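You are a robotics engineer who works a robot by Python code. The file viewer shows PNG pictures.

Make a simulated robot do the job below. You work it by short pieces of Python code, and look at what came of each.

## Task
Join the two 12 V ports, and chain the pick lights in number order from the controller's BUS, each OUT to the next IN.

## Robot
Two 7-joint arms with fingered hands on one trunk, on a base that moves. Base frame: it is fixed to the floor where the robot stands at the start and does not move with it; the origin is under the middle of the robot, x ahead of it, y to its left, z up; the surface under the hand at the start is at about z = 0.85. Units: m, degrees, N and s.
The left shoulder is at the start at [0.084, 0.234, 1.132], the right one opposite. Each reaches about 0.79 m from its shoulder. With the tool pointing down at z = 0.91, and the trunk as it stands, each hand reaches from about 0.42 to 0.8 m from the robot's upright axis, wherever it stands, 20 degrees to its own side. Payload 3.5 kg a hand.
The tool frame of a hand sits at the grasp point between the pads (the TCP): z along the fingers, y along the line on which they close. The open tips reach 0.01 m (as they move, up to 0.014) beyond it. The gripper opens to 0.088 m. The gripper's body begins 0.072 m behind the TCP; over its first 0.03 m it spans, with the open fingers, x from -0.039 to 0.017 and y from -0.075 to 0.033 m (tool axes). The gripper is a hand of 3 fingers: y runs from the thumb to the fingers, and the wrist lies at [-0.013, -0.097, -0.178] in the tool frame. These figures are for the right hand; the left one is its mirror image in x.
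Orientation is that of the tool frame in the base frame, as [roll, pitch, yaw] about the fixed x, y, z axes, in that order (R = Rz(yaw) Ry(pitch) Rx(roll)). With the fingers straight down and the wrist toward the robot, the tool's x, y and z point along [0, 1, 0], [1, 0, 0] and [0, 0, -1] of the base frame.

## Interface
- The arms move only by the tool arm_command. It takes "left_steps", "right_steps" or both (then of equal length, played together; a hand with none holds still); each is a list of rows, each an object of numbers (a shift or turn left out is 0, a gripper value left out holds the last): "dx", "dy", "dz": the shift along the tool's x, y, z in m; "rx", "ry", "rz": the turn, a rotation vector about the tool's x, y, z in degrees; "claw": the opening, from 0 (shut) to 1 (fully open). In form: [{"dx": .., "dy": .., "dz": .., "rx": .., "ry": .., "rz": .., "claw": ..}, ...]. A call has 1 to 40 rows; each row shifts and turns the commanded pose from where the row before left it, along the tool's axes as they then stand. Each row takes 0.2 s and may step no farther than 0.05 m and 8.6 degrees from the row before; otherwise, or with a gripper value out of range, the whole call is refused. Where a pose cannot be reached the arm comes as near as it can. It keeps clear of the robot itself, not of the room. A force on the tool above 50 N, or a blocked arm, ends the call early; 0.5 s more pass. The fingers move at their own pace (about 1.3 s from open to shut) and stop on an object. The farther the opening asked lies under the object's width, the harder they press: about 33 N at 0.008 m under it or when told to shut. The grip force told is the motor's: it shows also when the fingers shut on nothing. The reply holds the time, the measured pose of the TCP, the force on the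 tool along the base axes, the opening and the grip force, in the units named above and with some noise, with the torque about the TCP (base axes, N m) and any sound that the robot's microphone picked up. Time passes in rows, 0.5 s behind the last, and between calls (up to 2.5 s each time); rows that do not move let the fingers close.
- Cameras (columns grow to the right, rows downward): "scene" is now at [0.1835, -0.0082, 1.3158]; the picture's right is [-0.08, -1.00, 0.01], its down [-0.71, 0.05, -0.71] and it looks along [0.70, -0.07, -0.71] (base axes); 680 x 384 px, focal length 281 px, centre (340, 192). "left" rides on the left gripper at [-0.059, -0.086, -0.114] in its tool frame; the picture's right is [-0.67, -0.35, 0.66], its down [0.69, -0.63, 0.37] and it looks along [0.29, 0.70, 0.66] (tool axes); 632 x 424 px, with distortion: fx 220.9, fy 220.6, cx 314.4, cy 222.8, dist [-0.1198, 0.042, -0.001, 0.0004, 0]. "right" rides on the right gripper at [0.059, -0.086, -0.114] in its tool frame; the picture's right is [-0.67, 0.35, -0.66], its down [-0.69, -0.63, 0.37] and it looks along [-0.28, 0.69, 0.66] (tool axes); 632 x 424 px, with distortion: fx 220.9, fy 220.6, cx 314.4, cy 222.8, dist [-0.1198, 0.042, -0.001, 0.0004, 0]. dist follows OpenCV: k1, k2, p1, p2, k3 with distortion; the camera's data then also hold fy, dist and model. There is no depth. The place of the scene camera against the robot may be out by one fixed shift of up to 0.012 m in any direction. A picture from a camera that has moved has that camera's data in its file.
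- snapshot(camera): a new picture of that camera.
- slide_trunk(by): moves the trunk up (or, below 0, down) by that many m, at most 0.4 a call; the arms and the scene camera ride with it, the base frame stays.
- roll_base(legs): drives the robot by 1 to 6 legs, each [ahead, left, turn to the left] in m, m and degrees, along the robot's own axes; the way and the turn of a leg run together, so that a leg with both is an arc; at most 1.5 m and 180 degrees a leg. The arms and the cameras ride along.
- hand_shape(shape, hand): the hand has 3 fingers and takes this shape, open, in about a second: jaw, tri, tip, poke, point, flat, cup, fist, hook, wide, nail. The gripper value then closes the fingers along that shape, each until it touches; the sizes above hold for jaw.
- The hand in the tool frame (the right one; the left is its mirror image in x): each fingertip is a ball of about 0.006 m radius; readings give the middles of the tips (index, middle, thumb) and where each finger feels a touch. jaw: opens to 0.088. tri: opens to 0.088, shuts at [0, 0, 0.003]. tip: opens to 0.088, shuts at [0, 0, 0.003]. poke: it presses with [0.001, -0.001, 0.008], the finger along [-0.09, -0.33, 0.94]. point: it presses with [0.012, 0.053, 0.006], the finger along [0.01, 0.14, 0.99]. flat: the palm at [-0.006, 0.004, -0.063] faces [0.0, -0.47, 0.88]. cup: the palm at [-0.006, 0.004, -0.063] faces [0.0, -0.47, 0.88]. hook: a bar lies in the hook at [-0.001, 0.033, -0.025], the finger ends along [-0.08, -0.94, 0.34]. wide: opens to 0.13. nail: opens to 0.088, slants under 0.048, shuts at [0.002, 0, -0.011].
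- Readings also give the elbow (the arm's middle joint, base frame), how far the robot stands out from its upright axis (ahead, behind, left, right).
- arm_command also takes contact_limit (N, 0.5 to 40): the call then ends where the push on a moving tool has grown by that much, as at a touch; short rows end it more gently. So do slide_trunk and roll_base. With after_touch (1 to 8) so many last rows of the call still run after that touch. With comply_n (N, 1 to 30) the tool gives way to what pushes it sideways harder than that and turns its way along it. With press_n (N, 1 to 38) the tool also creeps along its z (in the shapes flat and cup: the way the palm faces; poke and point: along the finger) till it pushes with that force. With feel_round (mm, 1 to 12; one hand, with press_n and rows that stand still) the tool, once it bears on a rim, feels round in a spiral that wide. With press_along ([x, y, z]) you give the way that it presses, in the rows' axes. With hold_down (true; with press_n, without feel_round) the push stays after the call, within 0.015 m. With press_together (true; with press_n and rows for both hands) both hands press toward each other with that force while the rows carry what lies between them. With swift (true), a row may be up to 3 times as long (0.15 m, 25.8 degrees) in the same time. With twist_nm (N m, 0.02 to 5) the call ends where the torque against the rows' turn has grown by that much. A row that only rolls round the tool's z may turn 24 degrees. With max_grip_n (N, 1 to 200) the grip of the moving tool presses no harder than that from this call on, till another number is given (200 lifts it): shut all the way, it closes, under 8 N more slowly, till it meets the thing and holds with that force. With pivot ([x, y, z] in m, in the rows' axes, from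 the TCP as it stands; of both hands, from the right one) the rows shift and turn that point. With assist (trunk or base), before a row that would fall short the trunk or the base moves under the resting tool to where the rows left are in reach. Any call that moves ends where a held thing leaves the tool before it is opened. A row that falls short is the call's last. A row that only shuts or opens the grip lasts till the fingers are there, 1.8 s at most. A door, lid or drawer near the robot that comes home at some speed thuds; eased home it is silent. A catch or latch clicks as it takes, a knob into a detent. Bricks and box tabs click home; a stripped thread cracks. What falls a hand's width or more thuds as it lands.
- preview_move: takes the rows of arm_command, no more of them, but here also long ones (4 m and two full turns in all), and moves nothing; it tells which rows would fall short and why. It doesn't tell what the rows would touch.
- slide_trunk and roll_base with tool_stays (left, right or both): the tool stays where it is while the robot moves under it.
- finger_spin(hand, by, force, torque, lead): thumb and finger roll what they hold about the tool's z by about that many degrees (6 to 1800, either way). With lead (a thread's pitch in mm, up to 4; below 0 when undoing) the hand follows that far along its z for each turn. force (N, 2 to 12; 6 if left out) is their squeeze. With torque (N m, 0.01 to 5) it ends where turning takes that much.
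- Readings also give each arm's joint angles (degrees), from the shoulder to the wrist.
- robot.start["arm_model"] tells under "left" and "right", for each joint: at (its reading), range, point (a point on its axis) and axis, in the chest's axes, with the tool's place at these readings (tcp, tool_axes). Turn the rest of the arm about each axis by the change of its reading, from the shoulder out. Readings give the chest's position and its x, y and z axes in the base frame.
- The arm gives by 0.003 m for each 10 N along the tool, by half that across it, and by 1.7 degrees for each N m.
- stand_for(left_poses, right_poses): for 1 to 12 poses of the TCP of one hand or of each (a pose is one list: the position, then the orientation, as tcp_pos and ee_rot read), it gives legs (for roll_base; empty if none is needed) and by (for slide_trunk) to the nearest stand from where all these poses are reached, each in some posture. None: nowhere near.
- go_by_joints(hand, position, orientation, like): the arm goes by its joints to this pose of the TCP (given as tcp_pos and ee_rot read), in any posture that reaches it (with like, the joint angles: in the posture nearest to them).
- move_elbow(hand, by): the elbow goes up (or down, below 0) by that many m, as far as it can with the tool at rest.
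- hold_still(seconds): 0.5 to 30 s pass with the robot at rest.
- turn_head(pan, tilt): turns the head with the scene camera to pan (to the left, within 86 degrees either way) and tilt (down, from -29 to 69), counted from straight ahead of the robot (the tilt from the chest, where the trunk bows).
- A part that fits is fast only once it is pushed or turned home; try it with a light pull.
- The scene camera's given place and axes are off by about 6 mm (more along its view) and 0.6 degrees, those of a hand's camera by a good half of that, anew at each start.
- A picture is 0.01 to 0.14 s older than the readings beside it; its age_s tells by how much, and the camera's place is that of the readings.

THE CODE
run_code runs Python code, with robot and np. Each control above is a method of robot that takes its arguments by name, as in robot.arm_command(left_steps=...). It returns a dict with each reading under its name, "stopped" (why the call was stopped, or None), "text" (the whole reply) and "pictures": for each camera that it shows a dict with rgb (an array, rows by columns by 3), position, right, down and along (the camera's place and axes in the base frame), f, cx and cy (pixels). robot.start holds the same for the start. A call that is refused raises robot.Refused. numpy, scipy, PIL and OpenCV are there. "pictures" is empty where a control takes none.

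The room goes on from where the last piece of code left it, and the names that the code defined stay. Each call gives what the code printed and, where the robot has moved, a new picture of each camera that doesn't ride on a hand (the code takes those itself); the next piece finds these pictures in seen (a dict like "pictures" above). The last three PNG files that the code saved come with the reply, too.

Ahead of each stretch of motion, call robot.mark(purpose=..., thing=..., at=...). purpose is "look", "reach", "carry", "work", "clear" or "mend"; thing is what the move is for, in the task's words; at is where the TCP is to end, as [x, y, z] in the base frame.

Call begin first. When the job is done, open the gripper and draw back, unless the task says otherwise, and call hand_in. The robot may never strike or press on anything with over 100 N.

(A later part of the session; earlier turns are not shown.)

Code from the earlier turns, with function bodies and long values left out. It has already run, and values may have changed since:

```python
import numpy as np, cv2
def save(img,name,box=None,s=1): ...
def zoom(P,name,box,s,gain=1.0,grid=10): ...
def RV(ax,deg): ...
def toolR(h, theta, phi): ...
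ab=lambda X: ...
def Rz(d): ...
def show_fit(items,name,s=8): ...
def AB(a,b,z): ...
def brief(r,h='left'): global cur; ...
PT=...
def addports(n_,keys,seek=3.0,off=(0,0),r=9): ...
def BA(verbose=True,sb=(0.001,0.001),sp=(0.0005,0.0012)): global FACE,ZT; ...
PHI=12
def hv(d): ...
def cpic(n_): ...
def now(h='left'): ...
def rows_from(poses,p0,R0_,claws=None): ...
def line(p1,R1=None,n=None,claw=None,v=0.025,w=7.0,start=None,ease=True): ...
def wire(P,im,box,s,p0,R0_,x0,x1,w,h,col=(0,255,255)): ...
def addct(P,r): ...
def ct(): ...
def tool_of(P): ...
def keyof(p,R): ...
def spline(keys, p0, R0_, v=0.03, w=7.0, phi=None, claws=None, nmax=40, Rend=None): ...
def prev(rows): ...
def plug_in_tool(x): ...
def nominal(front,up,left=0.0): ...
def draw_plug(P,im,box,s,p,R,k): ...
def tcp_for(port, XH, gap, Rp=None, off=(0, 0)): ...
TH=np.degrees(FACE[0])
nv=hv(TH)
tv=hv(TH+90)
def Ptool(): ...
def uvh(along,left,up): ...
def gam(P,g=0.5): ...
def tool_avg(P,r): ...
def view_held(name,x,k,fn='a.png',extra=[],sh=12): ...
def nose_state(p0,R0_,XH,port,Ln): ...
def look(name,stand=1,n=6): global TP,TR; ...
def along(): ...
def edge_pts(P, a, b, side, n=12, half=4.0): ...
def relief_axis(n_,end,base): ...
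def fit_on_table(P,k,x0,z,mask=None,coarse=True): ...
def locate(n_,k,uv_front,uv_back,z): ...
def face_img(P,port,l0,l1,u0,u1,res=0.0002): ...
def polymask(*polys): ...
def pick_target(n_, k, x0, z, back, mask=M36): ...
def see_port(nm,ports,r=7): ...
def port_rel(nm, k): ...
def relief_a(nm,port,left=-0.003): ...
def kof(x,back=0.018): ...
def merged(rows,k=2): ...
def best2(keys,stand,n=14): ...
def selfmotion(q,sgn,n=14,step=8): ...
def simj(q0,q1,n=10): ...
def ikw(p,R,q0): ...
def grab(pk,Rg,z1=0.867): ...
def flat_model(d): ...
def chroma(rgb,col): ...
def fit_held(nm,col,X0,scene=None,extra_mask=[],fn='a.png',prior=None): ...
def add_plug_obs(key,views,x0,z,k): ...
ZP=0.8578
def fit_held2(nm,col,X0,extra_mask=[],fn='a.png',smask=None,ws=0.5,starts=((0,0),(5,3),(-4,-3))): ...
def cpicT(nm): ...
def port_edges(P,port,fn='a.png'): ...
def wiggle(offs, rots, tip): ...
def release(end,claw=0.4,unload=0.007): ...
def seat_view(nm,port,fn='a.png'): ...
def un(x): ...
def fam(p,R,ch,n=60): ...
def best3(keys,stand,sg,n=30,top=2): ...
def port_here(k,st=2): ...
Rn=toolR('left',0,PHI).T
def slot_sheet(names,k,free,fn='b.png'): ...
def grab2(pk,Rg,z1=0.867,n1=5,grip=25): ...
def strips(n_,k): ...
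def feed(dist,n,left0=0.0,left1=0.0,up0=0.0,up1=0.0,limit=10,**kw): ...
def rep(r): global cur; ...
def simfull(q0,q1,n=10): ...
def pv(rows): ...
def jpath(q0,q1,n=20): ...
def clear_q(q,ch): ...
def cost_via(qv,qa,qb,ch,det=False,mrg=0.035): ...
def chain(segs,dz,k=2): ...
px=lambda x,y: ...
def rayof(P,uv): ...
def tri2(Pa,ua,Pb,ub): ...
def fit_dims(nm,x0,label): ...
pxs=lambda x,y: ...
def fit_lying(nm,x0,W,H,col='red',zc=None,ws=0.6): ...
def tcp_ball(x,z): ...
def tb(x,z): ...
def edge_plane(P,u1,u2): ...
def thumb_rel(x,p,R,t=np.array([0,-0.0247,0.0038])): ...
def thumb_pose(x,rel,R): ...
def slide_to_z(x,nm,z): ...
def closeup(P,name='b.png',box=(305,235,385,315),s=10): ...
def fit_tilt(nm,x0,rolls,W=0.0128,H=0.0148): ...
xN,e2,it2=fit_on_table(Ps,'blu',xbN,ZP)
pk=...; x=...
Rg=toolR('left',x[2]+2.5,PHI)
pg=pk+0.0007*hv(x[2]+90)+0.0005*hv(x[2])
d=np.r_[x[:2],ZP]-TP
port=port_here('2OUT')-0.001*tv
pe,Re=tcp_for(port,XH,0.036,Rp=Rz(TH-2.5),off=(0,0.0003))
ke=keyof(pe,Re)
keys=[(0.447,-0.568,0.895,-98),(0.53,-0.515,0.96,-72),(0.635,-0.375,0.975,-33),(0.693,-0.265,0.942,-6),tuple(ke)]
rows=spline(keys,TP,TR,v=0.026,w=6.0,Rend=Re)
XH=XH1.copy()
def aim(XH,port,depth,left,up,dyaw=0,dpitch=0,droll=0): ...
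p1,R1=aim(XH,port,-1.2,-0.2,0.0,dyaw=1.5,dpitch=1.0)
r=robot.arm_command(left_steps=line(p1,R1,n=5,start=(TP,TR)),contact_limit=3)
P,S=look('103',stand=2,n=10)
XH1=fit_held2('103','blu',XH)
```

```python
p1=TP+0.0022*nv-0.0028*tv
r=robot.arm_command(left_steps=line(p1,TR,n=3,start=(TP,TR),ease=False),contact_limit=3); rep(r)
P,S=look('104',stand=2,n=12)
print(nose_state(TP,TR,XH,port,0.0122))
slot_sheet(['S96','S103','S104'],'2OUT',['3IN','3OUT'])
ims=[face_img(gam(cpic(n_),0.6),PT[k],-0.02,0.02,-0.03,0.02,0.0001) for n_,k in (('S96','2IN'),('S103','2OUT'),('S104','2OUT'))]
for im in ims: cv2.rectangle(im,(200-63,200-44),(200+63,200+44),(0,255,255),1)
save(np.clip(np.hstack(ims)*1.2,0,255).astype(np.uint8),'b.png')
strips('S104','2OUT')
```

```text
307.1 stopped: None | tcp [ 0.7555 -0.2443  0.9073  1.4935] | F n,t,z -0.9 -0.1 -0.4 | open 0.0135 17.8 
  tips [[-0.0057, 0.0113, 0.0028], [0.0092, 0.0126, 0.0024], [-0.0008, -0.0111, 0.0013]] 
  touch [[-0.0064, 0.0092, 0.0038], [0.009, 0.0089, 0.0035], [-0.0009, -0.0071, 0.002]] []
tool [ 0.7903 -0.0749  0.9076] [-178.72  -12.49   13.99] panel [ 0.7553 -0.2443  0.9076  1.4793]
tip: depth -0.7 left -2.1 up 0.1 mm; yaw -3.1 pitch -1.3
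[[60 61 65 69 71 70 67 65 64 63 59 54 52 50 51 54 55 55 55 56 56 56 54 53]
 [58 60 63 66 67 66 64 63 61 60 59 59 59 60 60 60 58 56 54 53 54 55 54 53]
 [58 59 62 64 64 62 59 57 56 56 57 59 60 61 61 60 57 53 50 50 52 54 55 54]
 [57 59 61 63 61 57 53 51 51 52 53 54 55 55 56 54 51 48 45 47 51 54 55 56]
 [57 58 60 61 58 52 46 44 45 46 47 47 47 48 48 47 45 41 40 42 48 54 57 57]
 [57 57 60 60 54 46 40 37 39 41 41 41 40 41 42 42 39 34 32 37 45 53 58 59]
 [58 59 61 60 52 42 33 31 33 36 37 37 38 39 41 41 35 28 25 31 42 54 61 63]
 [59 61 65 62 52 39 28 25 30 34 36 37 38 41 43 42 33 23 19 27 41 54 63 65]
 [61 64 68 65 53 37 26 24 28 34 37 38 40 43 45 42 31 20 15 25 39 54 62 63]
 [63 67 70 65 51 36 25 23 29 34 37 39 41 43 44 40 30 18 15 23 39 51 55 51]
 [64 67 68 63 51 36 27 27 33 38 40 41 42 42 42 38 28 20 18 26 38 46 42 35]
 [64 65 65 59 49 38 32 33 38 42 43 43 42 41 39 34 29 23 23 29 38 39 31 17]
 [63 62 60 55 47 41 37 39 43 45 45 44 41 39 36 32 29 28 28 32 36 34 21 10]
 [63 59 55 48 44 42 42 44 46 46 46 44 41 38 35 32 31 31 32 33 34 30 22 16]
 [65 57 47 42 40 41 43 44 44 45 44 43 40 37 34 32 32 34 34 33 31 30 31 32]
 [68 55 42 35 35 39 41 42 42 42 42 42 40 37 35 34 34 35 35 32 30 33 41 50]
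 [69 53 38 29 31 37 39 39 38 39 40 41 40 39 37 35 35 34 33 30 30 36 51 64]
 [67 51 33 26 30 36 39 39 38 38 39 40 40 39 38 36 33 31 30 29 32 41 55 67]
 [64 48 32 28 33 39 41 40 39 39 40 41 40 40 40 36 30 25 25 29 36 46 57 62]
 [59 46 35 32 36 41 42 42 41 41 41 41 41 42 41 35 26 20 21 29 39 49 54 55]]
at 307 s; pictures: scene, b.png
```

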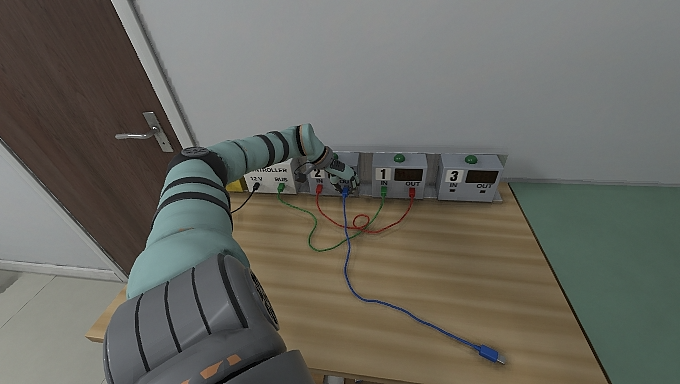

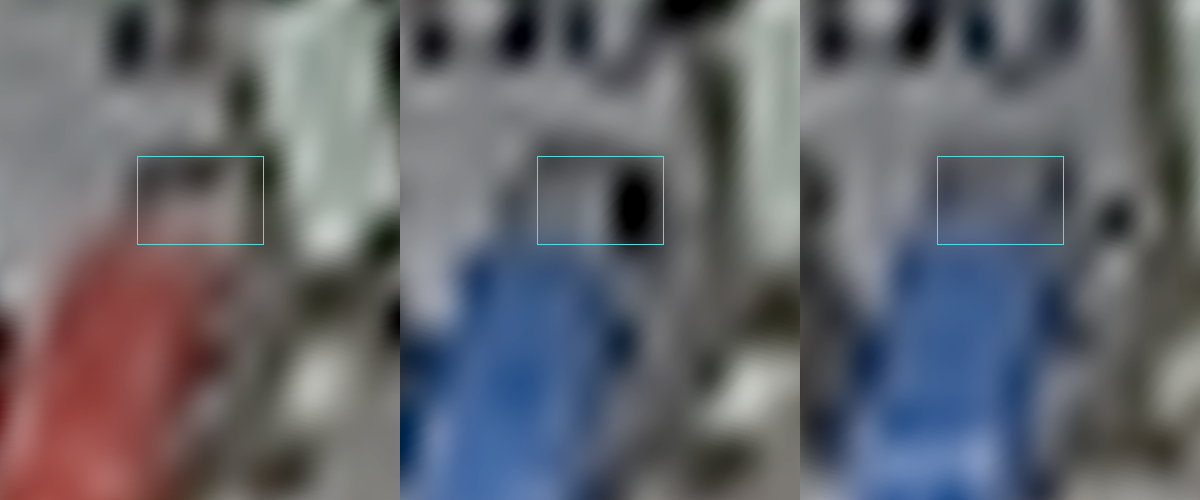

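```python
p1=TP+0.0002*nv+0.0002*tv-[0,0,0.002]
r=robot.arm_command(left_steps=line(p1,TR,n=2,start=(TP,TR),ease=False),contact_limit=3); rep(r)
P,S=look('105',stand=2,n=12)
print(nose_state(TP,TR,XH,port,0.0122))
slot_sheet(['S105'],'2OUT',['3IN','3OUT'])
ims=[face_img(gam(cpic(n_),0.6),PT[k],-0.02,0.02,-0.03,0.02,0.0001) for n_,k in (('S96','2IN'),('S104','2OUT'),('S105','2OUT'))]
for im in ims: cv2.rectangle(im,(200-63,200-44),(200+63,200+44),(0,255,255),1)
save(np.clip(np.hstack(ims)*1.2,0,255).astype(np.uint8),'b.png')
strips('S105','2OUT')
```

```text
307.9 stopped: None | tcp [ 0.7559 -0.2445  0.9055  1.4935] | F n,t,z -0.6 0.5 -0.4 | open 0.0135 18.7 
  tips [[-0.0057, 0.0113, 0.0028], [0.0092, 0.0126, 0.0024], [-0.0008, -0.0111, 0.0013]] 
  touch [[-0.0057, 0.0084, 0.0027], [0.0089, 0.009, 0.0023], [-0.0012, -0.0073, 0.002]] []
tool [ 0.7911 -0.0747  0.9056] [-178.74  -12.55   14.  ] panel [ 0.7562 -0.2442  0.9056  1.4886]
tip: depth 0.2 left -2.1 up -2.0 mm; yaw -3.1 pitch -1.2
[[61 62 63 65 67 69 70 70 69 67 62 58 54 52 57 61 62 58 53 49 49 51 50 49]
 [61 60 60 60 61 64 66 67 67 65 64 63 63 63 66 68 65 60 53 48 48 49 49 49]
 [61 60 59 58 58 59 60 61 60 61 62 62 63 64 66 67 64 57 51 47 47 50 50 50]
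 [61 60 59 59 57 54 52 50 51 52 55 56 56 58 60 61 58 52 47 45 48 51 52 52]
 [61 60 61 60 56 49 42 39 40 44 45 46 47 47 50 51 49 45 42 43 47 52 54 53]
 [61 60 62 62 55 44 33 28 30 34 36 36 36 37 38 40 40 37 36 40 46 51 54 55]
 [60 60 63 62 53 40 28 22 23 27 28 27 27 27 28 30 30 30 32 37 42 48 54 58]
 [60 60 62 61 52 39 27 21 22 24 23 22 20 20 20 21 24 25 29 33 38 45 52 60]
 [59 59 61 60 52 40 30 23 23 23 20 18 16 15 15 16 18 21 25 31 35 42 52 61]
 [58 59 61 60 52 42 31 25 24 23 19 17 14 13 13 14 15 18 22 29 35 43 51 59]
 [58 59 63 62 53 41 29 23 22 22 21 19 17 16 15 16 17 17 21 29 39 48 54 55]
 [58 61 66 66 55 39 26 20 22 25 24 23 23 22 22 22 20 19 21 30 43 53 55 50]
 [59 63 70 69 55 38 23 19 23 28 29 30 30 30 30 28 25 20 21 31 45 54 51 40]
 [61 65 71 68 54 35 21 19 25 30 33 34 34 35 34 33 27 21 20 30 40 47 41 31]
 [64 66 68 62 48 33 23 22 27 33 35 36 36 37 37 35 29 22 20 24 32 34 29 21]
 [67 65 63 54 43 33 25 25 30 34 35 35 36 37 38 36 30 23 19 20 22 23 18 13]
 [70 64 56 46 37 32 29 30 33 35 36 35 35 37 39 36 31 24 18 16 15 14 11 10]
 [72 61 48 37 33 33 34 34 36 36 36 36 36 38 40 38 32 25 18 14 13 12 12 13]
 [75 61 42 31 31 35 37 37 37 37 37 36 36 39 40 38 31 25 19 16 16 17 19 21]
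 [78 60 39 28 29 36 40 39 38 37 36 37 37 39 40 37 31 25 20 19 20 23 26 29]]
at 308 s; pictures: scene, b.png
```

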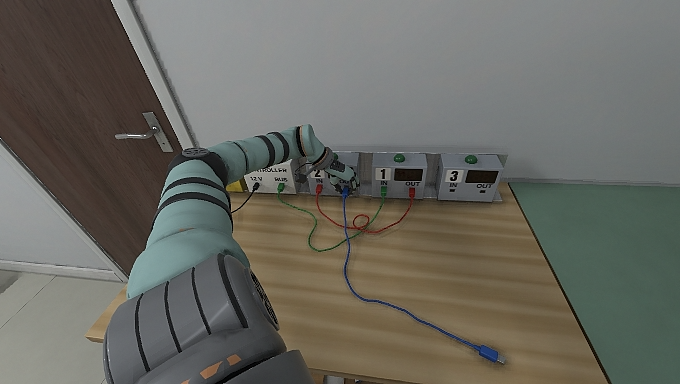

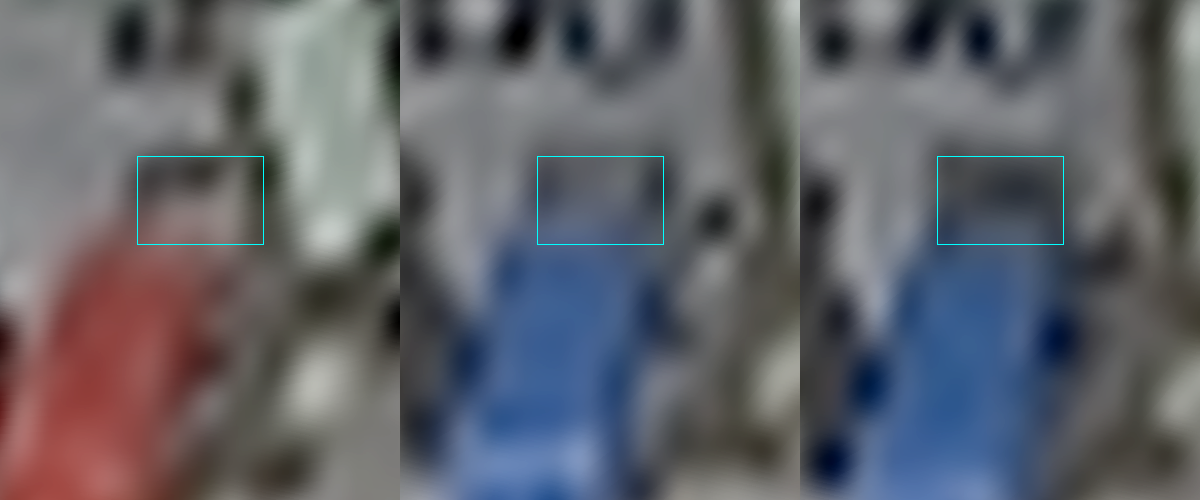

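```python
robot.mark(purpose='work',thing='blue plug into the OUT port of light 2',at=(TP+0.014*nv).tolist())
r=feed(0.007,6,left0=0.0,left1=0.0002,up0=0.0004,up1=0.0004,limit=8)
P,S=look('106',stand=2,n=6); closeup(P,box=(280,215,390,345),s=7,name='c.png')
XH1=fit_held2('106','blu',XH,starts=((-2,1),)); print(nose_state(TP,TR,XH1,port,0.0122))
slot_sheet(['S105','S106'],'2OUT',['3IN','3OUT'])
```

```text
309.4 stopped: None | tcp [ 0.7608 -0.2429  0.9061  1.2935] | F n,t,z -4.2 -2.2 0.3 | open 0.0136 18.4 
  tips [[-0.0057, 0.0113, 0.0028], [0.0092, 0.0126, 0.0024], [-0.0008, -0.0111, 0.0013]] 
  touch [[-0.0064, 0.0089, 0.0026], [0.009, 0.0088, 0.0028], [-0.0008, -0.0065, 0.0018]] []
tool [ 0.7955 -0.0724  0.9063] [-178.87  -12.31   13.86] panel [ 0.761  -0.2429  0.9063  1.3584]
  front [13.3 -1.3 -2.7] tip [24.5 -2.2 -3.1] ypr [-4.5 -1.7 -2.2] scene off [-0.  -0.6 -0.3] 1.422
tip: depth 4.4 left -0.4 up -0.8 mm; yaw -2.9 pitch -1.5
at 309 s; pictures: scene, c.png, a.png, b.png
```

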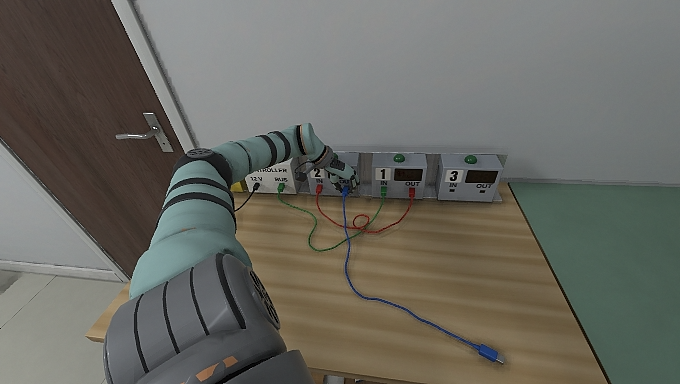

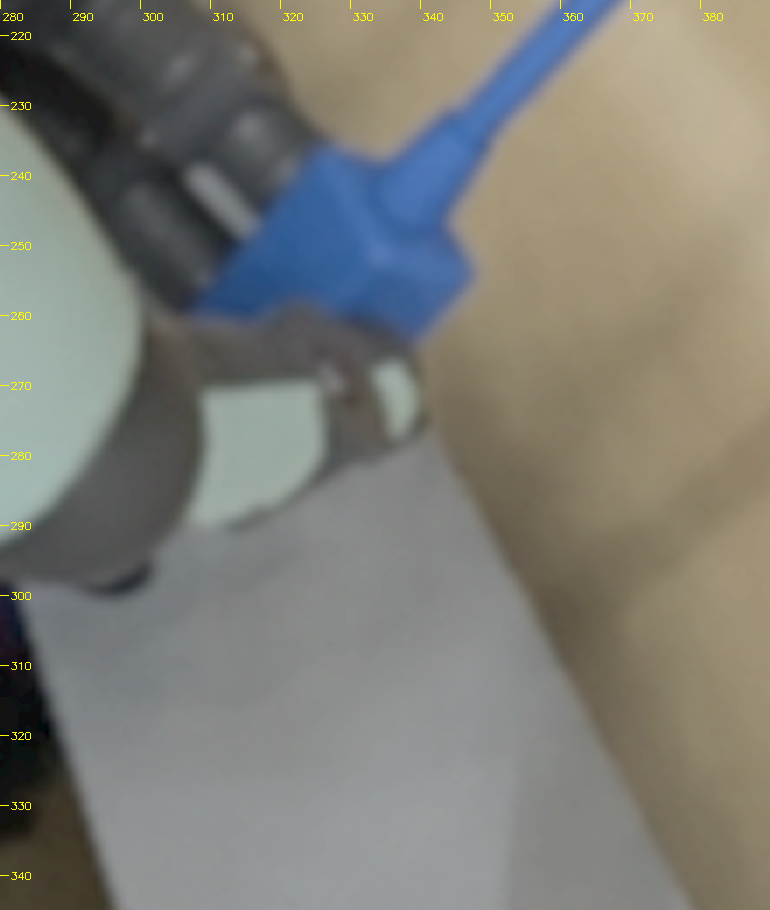

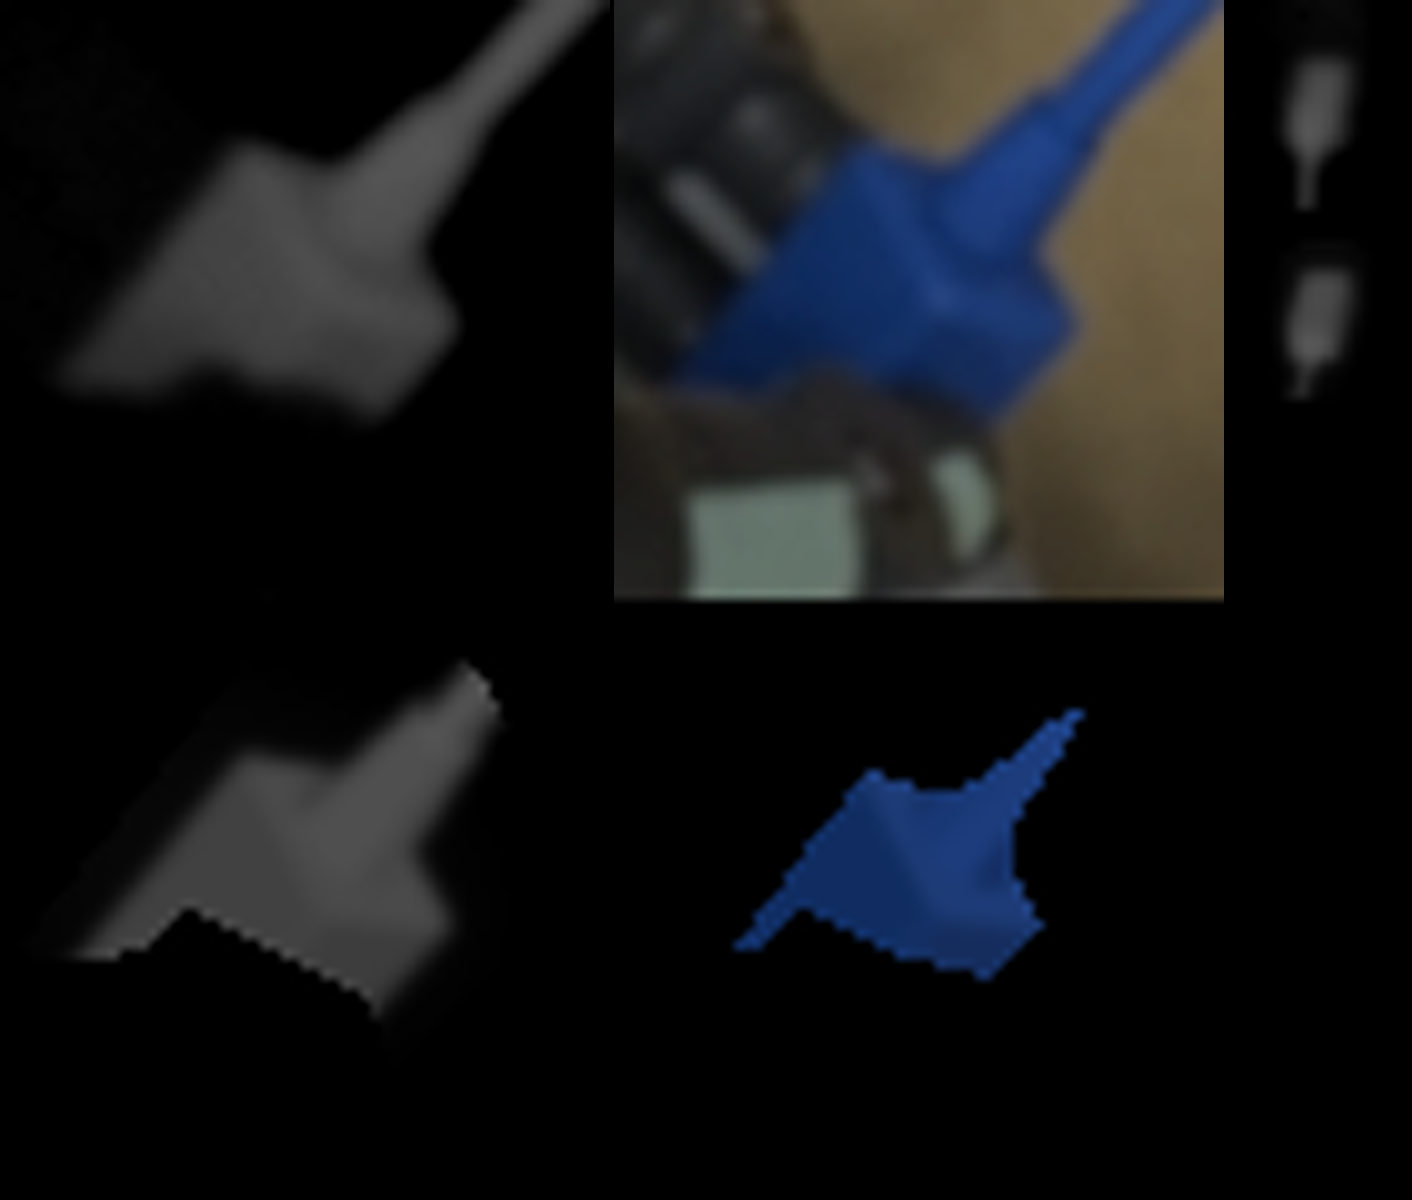

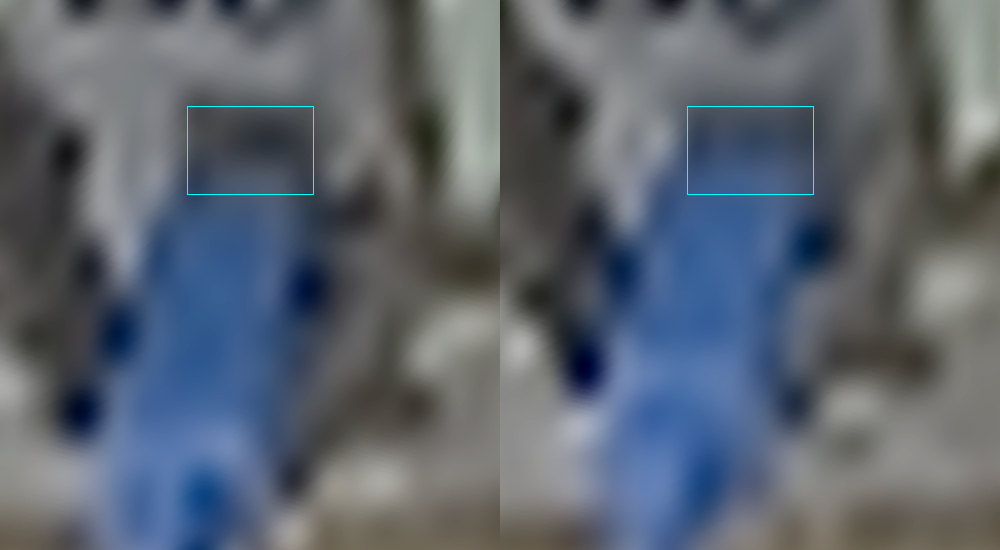

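```python
ps=[(TP+d/1000*nv+l/1000*tv+[0,0,u/1000],TR) for d,l,u in [(1.0,-0.7,0),(2.4,-1.2,0),(3.9,-1.5,0),(5.4,-1.7,0),(6.9,-1.8,0),(8.4,-1.9,0),(9.9,-2,-0.1),(11.3,-2,-0.3),(12.5,-2,-0.4)]]
r=robot.arm_command(left_steps=rows_from(ps,TP,TR),contact_limit=11); rep(r)
P,S=look('107',stand=2,n=6); closeup(P,box=(280,215,390,345),s=7,name='c.png')
XH1=fit_held2('107','blu',XH1,starts=((-2,0),)); print(nose_state(TP,TR,XH1,port,0.0122))
slot_sheet(['S106','S107'],'2OUT',['3IN','3OUT'])
```

```text
311.8 stopped: stopped in row 9 (left hand): the force on the tool changed by as much as was asked; the commanded pose now lies on the row's line, as far along as the tool got | tcp [ 0.7689 -0.2441  0.9061  1.3935] | F n,t,z -7.6 2.5 1.2 | open 0.0127 18.1 
  tips [[-0.004, 0.012, 0.0033], [0.0081, 0.0131, 0.0033], [-0.0025, -0.011, 0.0023]] 
  touch [[-0.004, 0.0088, 0.0031], [0.0085, 0.009, 0.0024], [-0.0032, -0.0071, 0.0025]] []
tool [ 0.8029 -0.0724  0.9063] [-178.91  -11.99   13.87] panel [ 0.7681 -0.2446  0.9063  1.3683]
  front [10.4 -1.6 -3.6] tip [21.6 -2.6 -4.5] ypr [-5.  -4.9 -3.9] scene off [ 0.1 -0.5 -0.4] 1.644
tip: depth 8.7 left -2.5 up -2.4 mm; yaw -3.3 pitch -5.0
at 312 s; pictures: scene, c.png, a.png, b.png
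```

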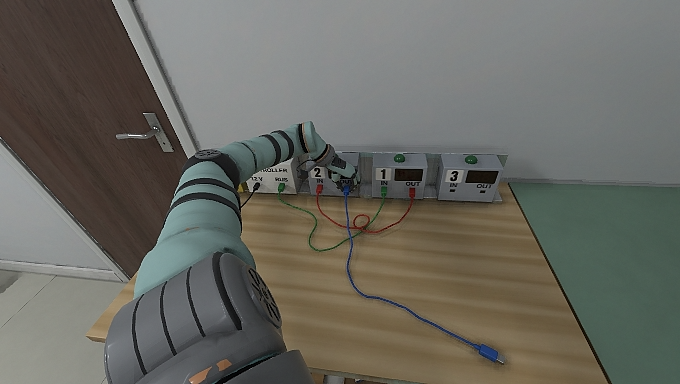

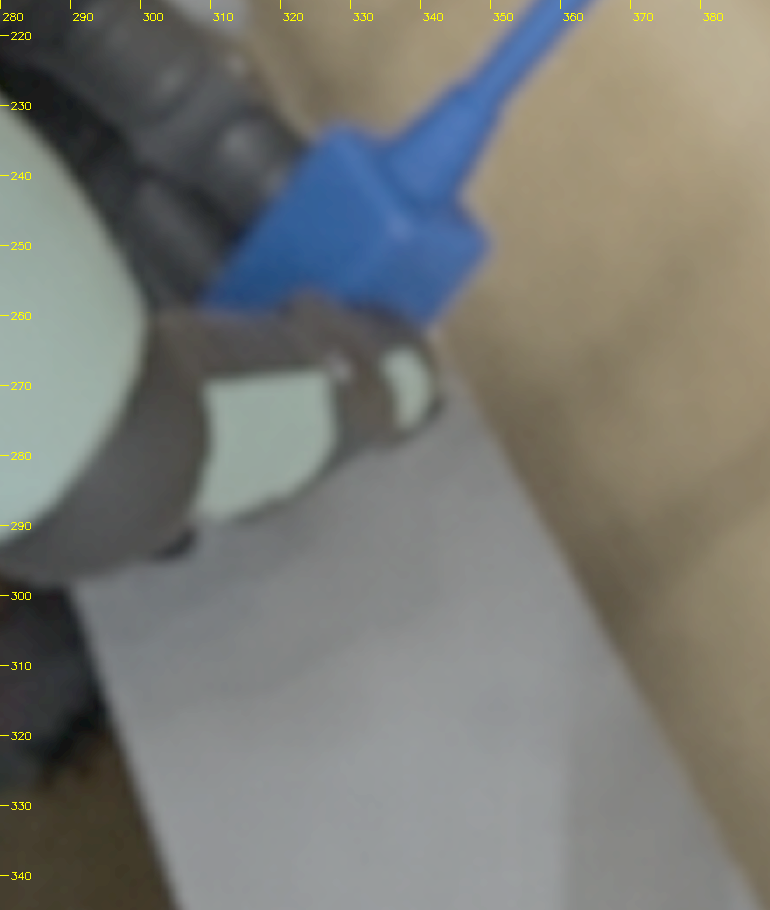

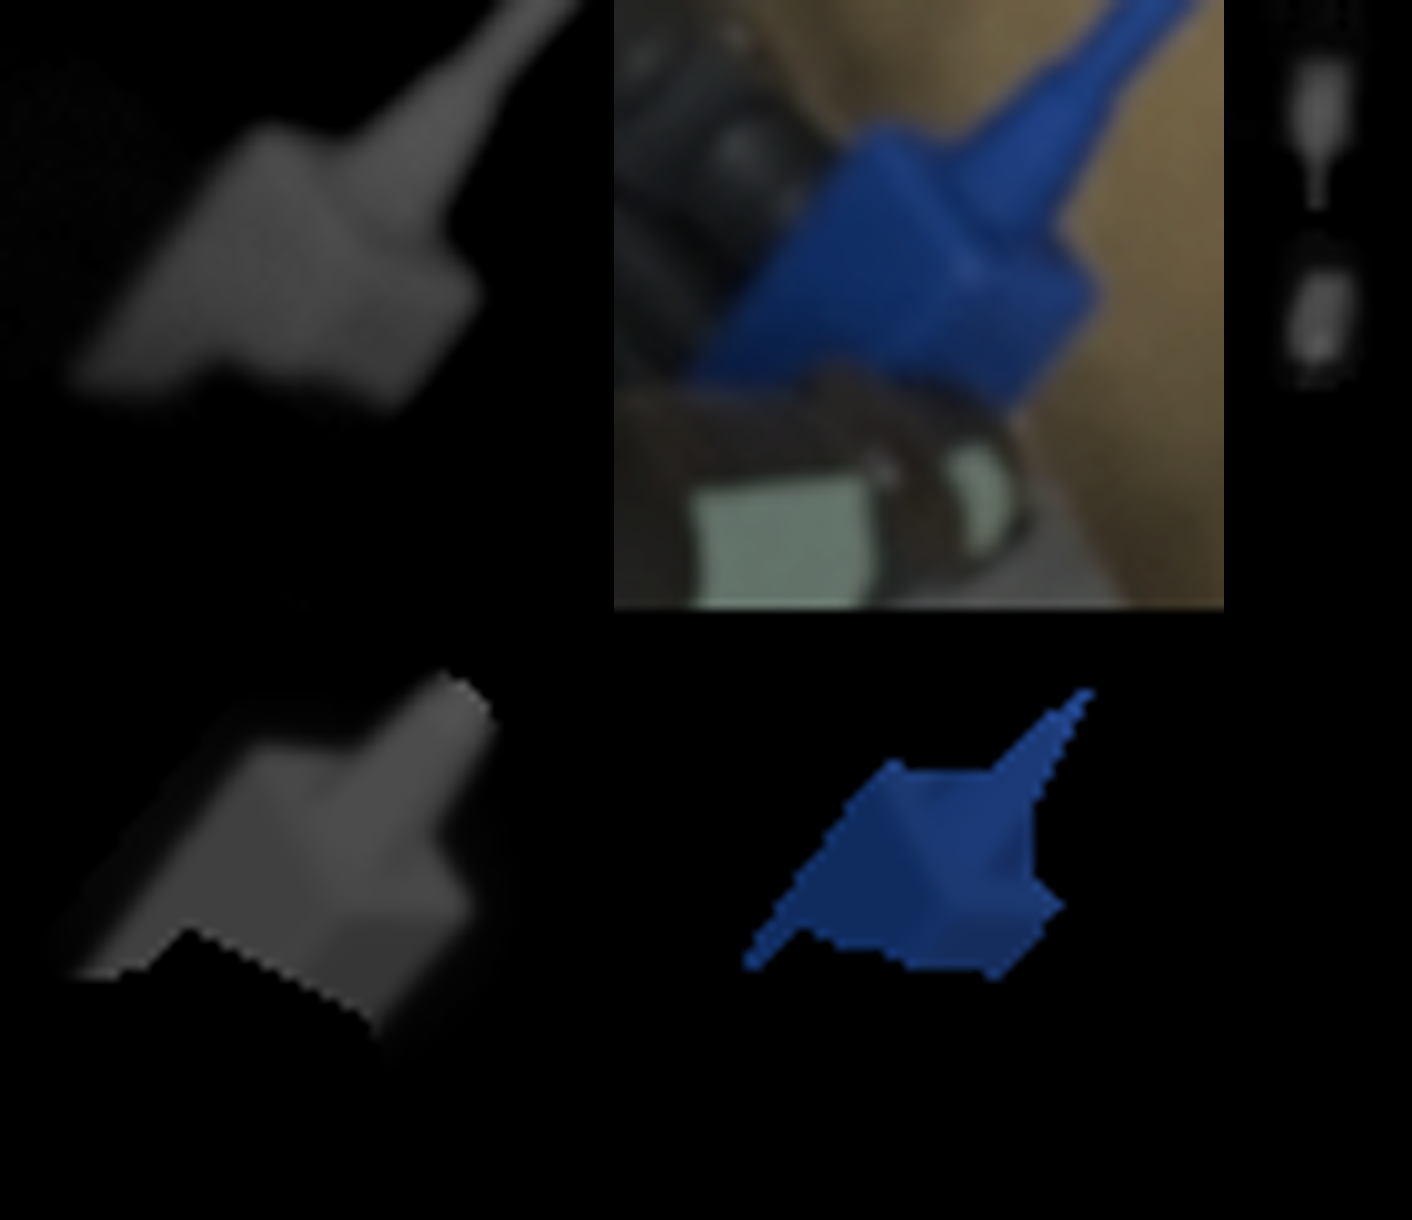

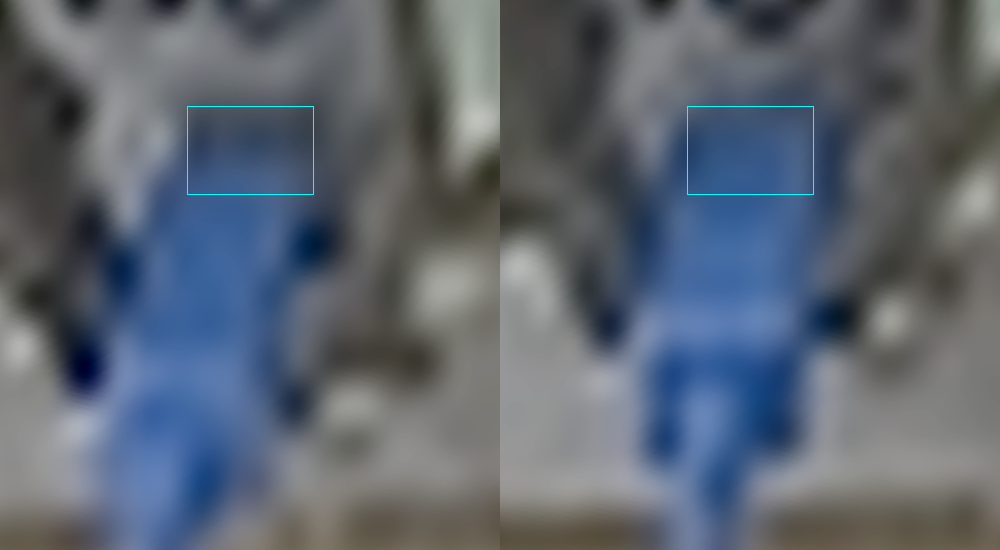

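```python
ps=[(TP+d/1000*nv+l/1000*tv+[0,0,u/1000],TR) for d,l,u in [(0.0,0.7,0),(0.6,1.2,0),(1.7,1.3,0),(2.9,1.3,0),(4.1,1.3,0),(5.2,1.3,-0.1),(6.2,1.3,-0.2)]]
r=robot.arm_command(left_steps=rows_from(ps,TP,TR),contact_limit=11); rep(r)
P,S=look('108',stand=2,n=6); closeup(P,box=(280,215,390,345),s=7,name='c.png')
XH1=fit_held2('108','blu',XH1,starts=((-2,0),)); print(nose_state(TP,TR,XH1,port,0.0122))
slot_sheet(['S107','S108'],'2OUT',['3IN','3OUT'])
```

```text
314.0 stopped: stopped in row 7 (left hand): the force on the tool changed by as much as was asked; the commanded pose now lies on the row's line, as far along as the tool got | tcp [ 0.7703 -0.2443  0.9056  1.0935] | F n,t,z -7.9 1.2 1.7 | open 0.0128 17.9 
  tips [[-0.004, 0.012, 0.0033], [0.0081, 0.0131, 0.0033], [-0.0016, -0.0113, 0.0019]] 
  touch [[-0.0036, 0.0097, 0.0025], [0.0102, 0.0095, 0.0052], [-0.0022, -0.0068, 0.0022]] ['heard: snap']
tool [ 0.8052 -0.0724  0.906 ] [-178.89  -11.76   13.62] panel [ 0.7704 -0.2451  0.906   1.1122]
  front [10.7 -0.6 -1.9] tip [22.  -1.4 -2.3] ypr [-4.1 -2.2 -2.6] scene off [-0.2 -0.6 -0.5] 1.536
tip: depth 11.3 left -1.8 up -0.5 mm; yaw -2.7 pitch -2.5
at 314 s; pictures: scene, c.png, a.png, b.png
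```

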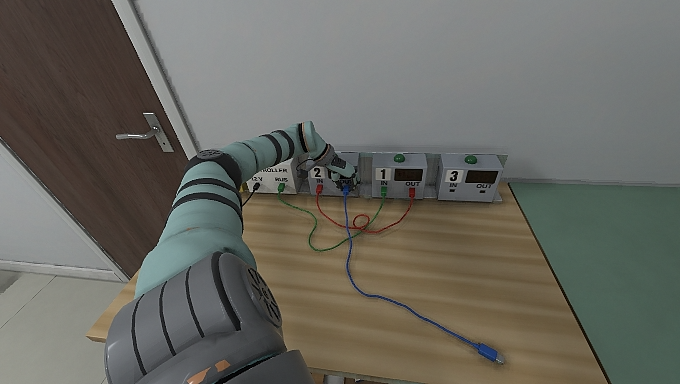

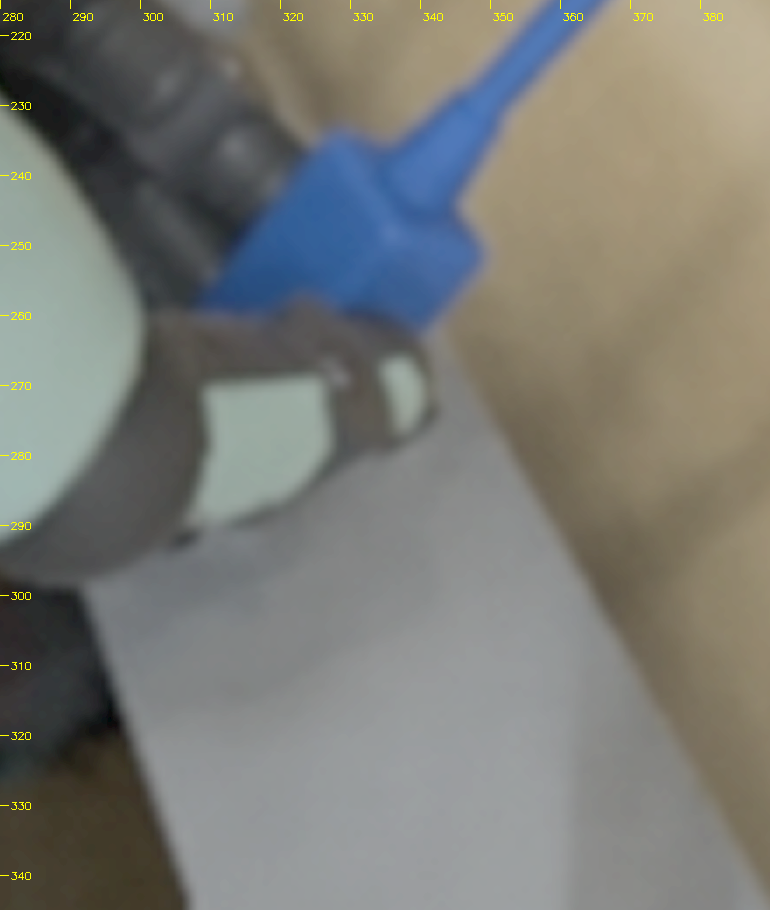

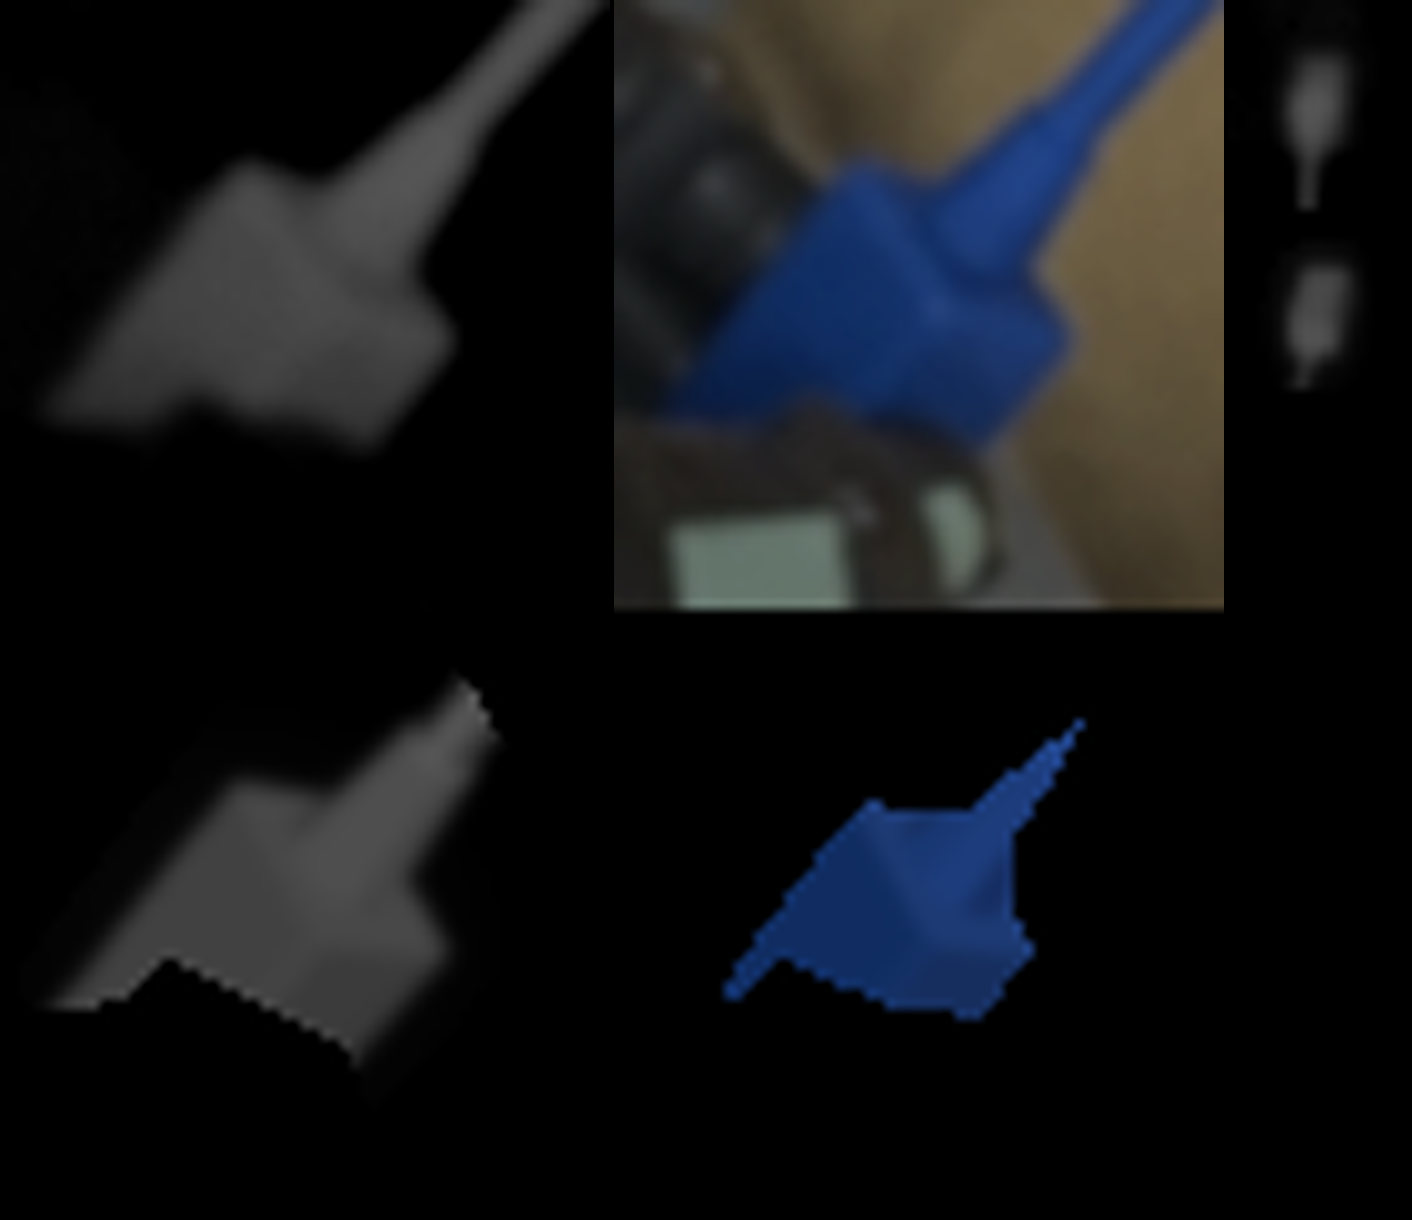

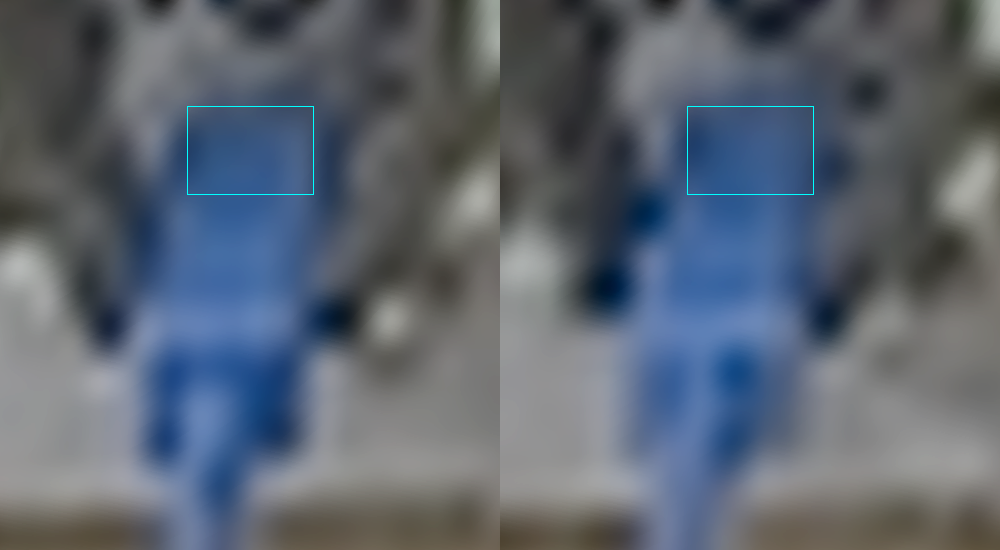

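```python
end=(0.71,-0.252,0.965,-5)
robot.mark(purpose='clear',thing='blue plug',at=AB(*end[:3]).tolist())
r=robot.arm_command(left_steps=release(end,unload=0.004)); rep(r)
P,S=look('109',stand=2,n=8); seat_view('109',port_here('2OUT'),fn='b.png')
addports('S109',['3IN','3OUT']); BA(0,sb=(0.002,0.005),sp=(0.0006,0.0012))
Ps=cpic('S109'); xN2,e2,it2=fit_on_table(Ps,'blu',np.r_[xN[:2],xN[2]-8],ZP); show_fit([it2],'a.png',12)
print(ab(np.r_[xN2[:2],ZP]),xN2[2]-TH,e2)
zoom(S,'c.png',(290,160,530,380),4,1.1,grid=0)
```

```text
318.0 stopped: None | tcp [ 0.7116 -0.2503  0.9641 -4.7065] | F n,t,z 0.7 -0.2 0.6 | open 0.0351 0.0 
  tips [[-0.0054, 0.0221, 0.0036], [0.0096, 0.0244, 0.0039], [-0.0001, -0.0236, 0.0025]] 
  touch None []
tool [ 0.7492 -0.0904  0.9646] [-179.81  -12.76    7.8 ] panel [ 0.7119 -0.2505  0.9646 -4.7066]
[ 0.3672 -0.5653  0.8578] -118.23076227543292 9.55553522864946
at 318 s; pictures: scene, b.png, a.png, c.png
```

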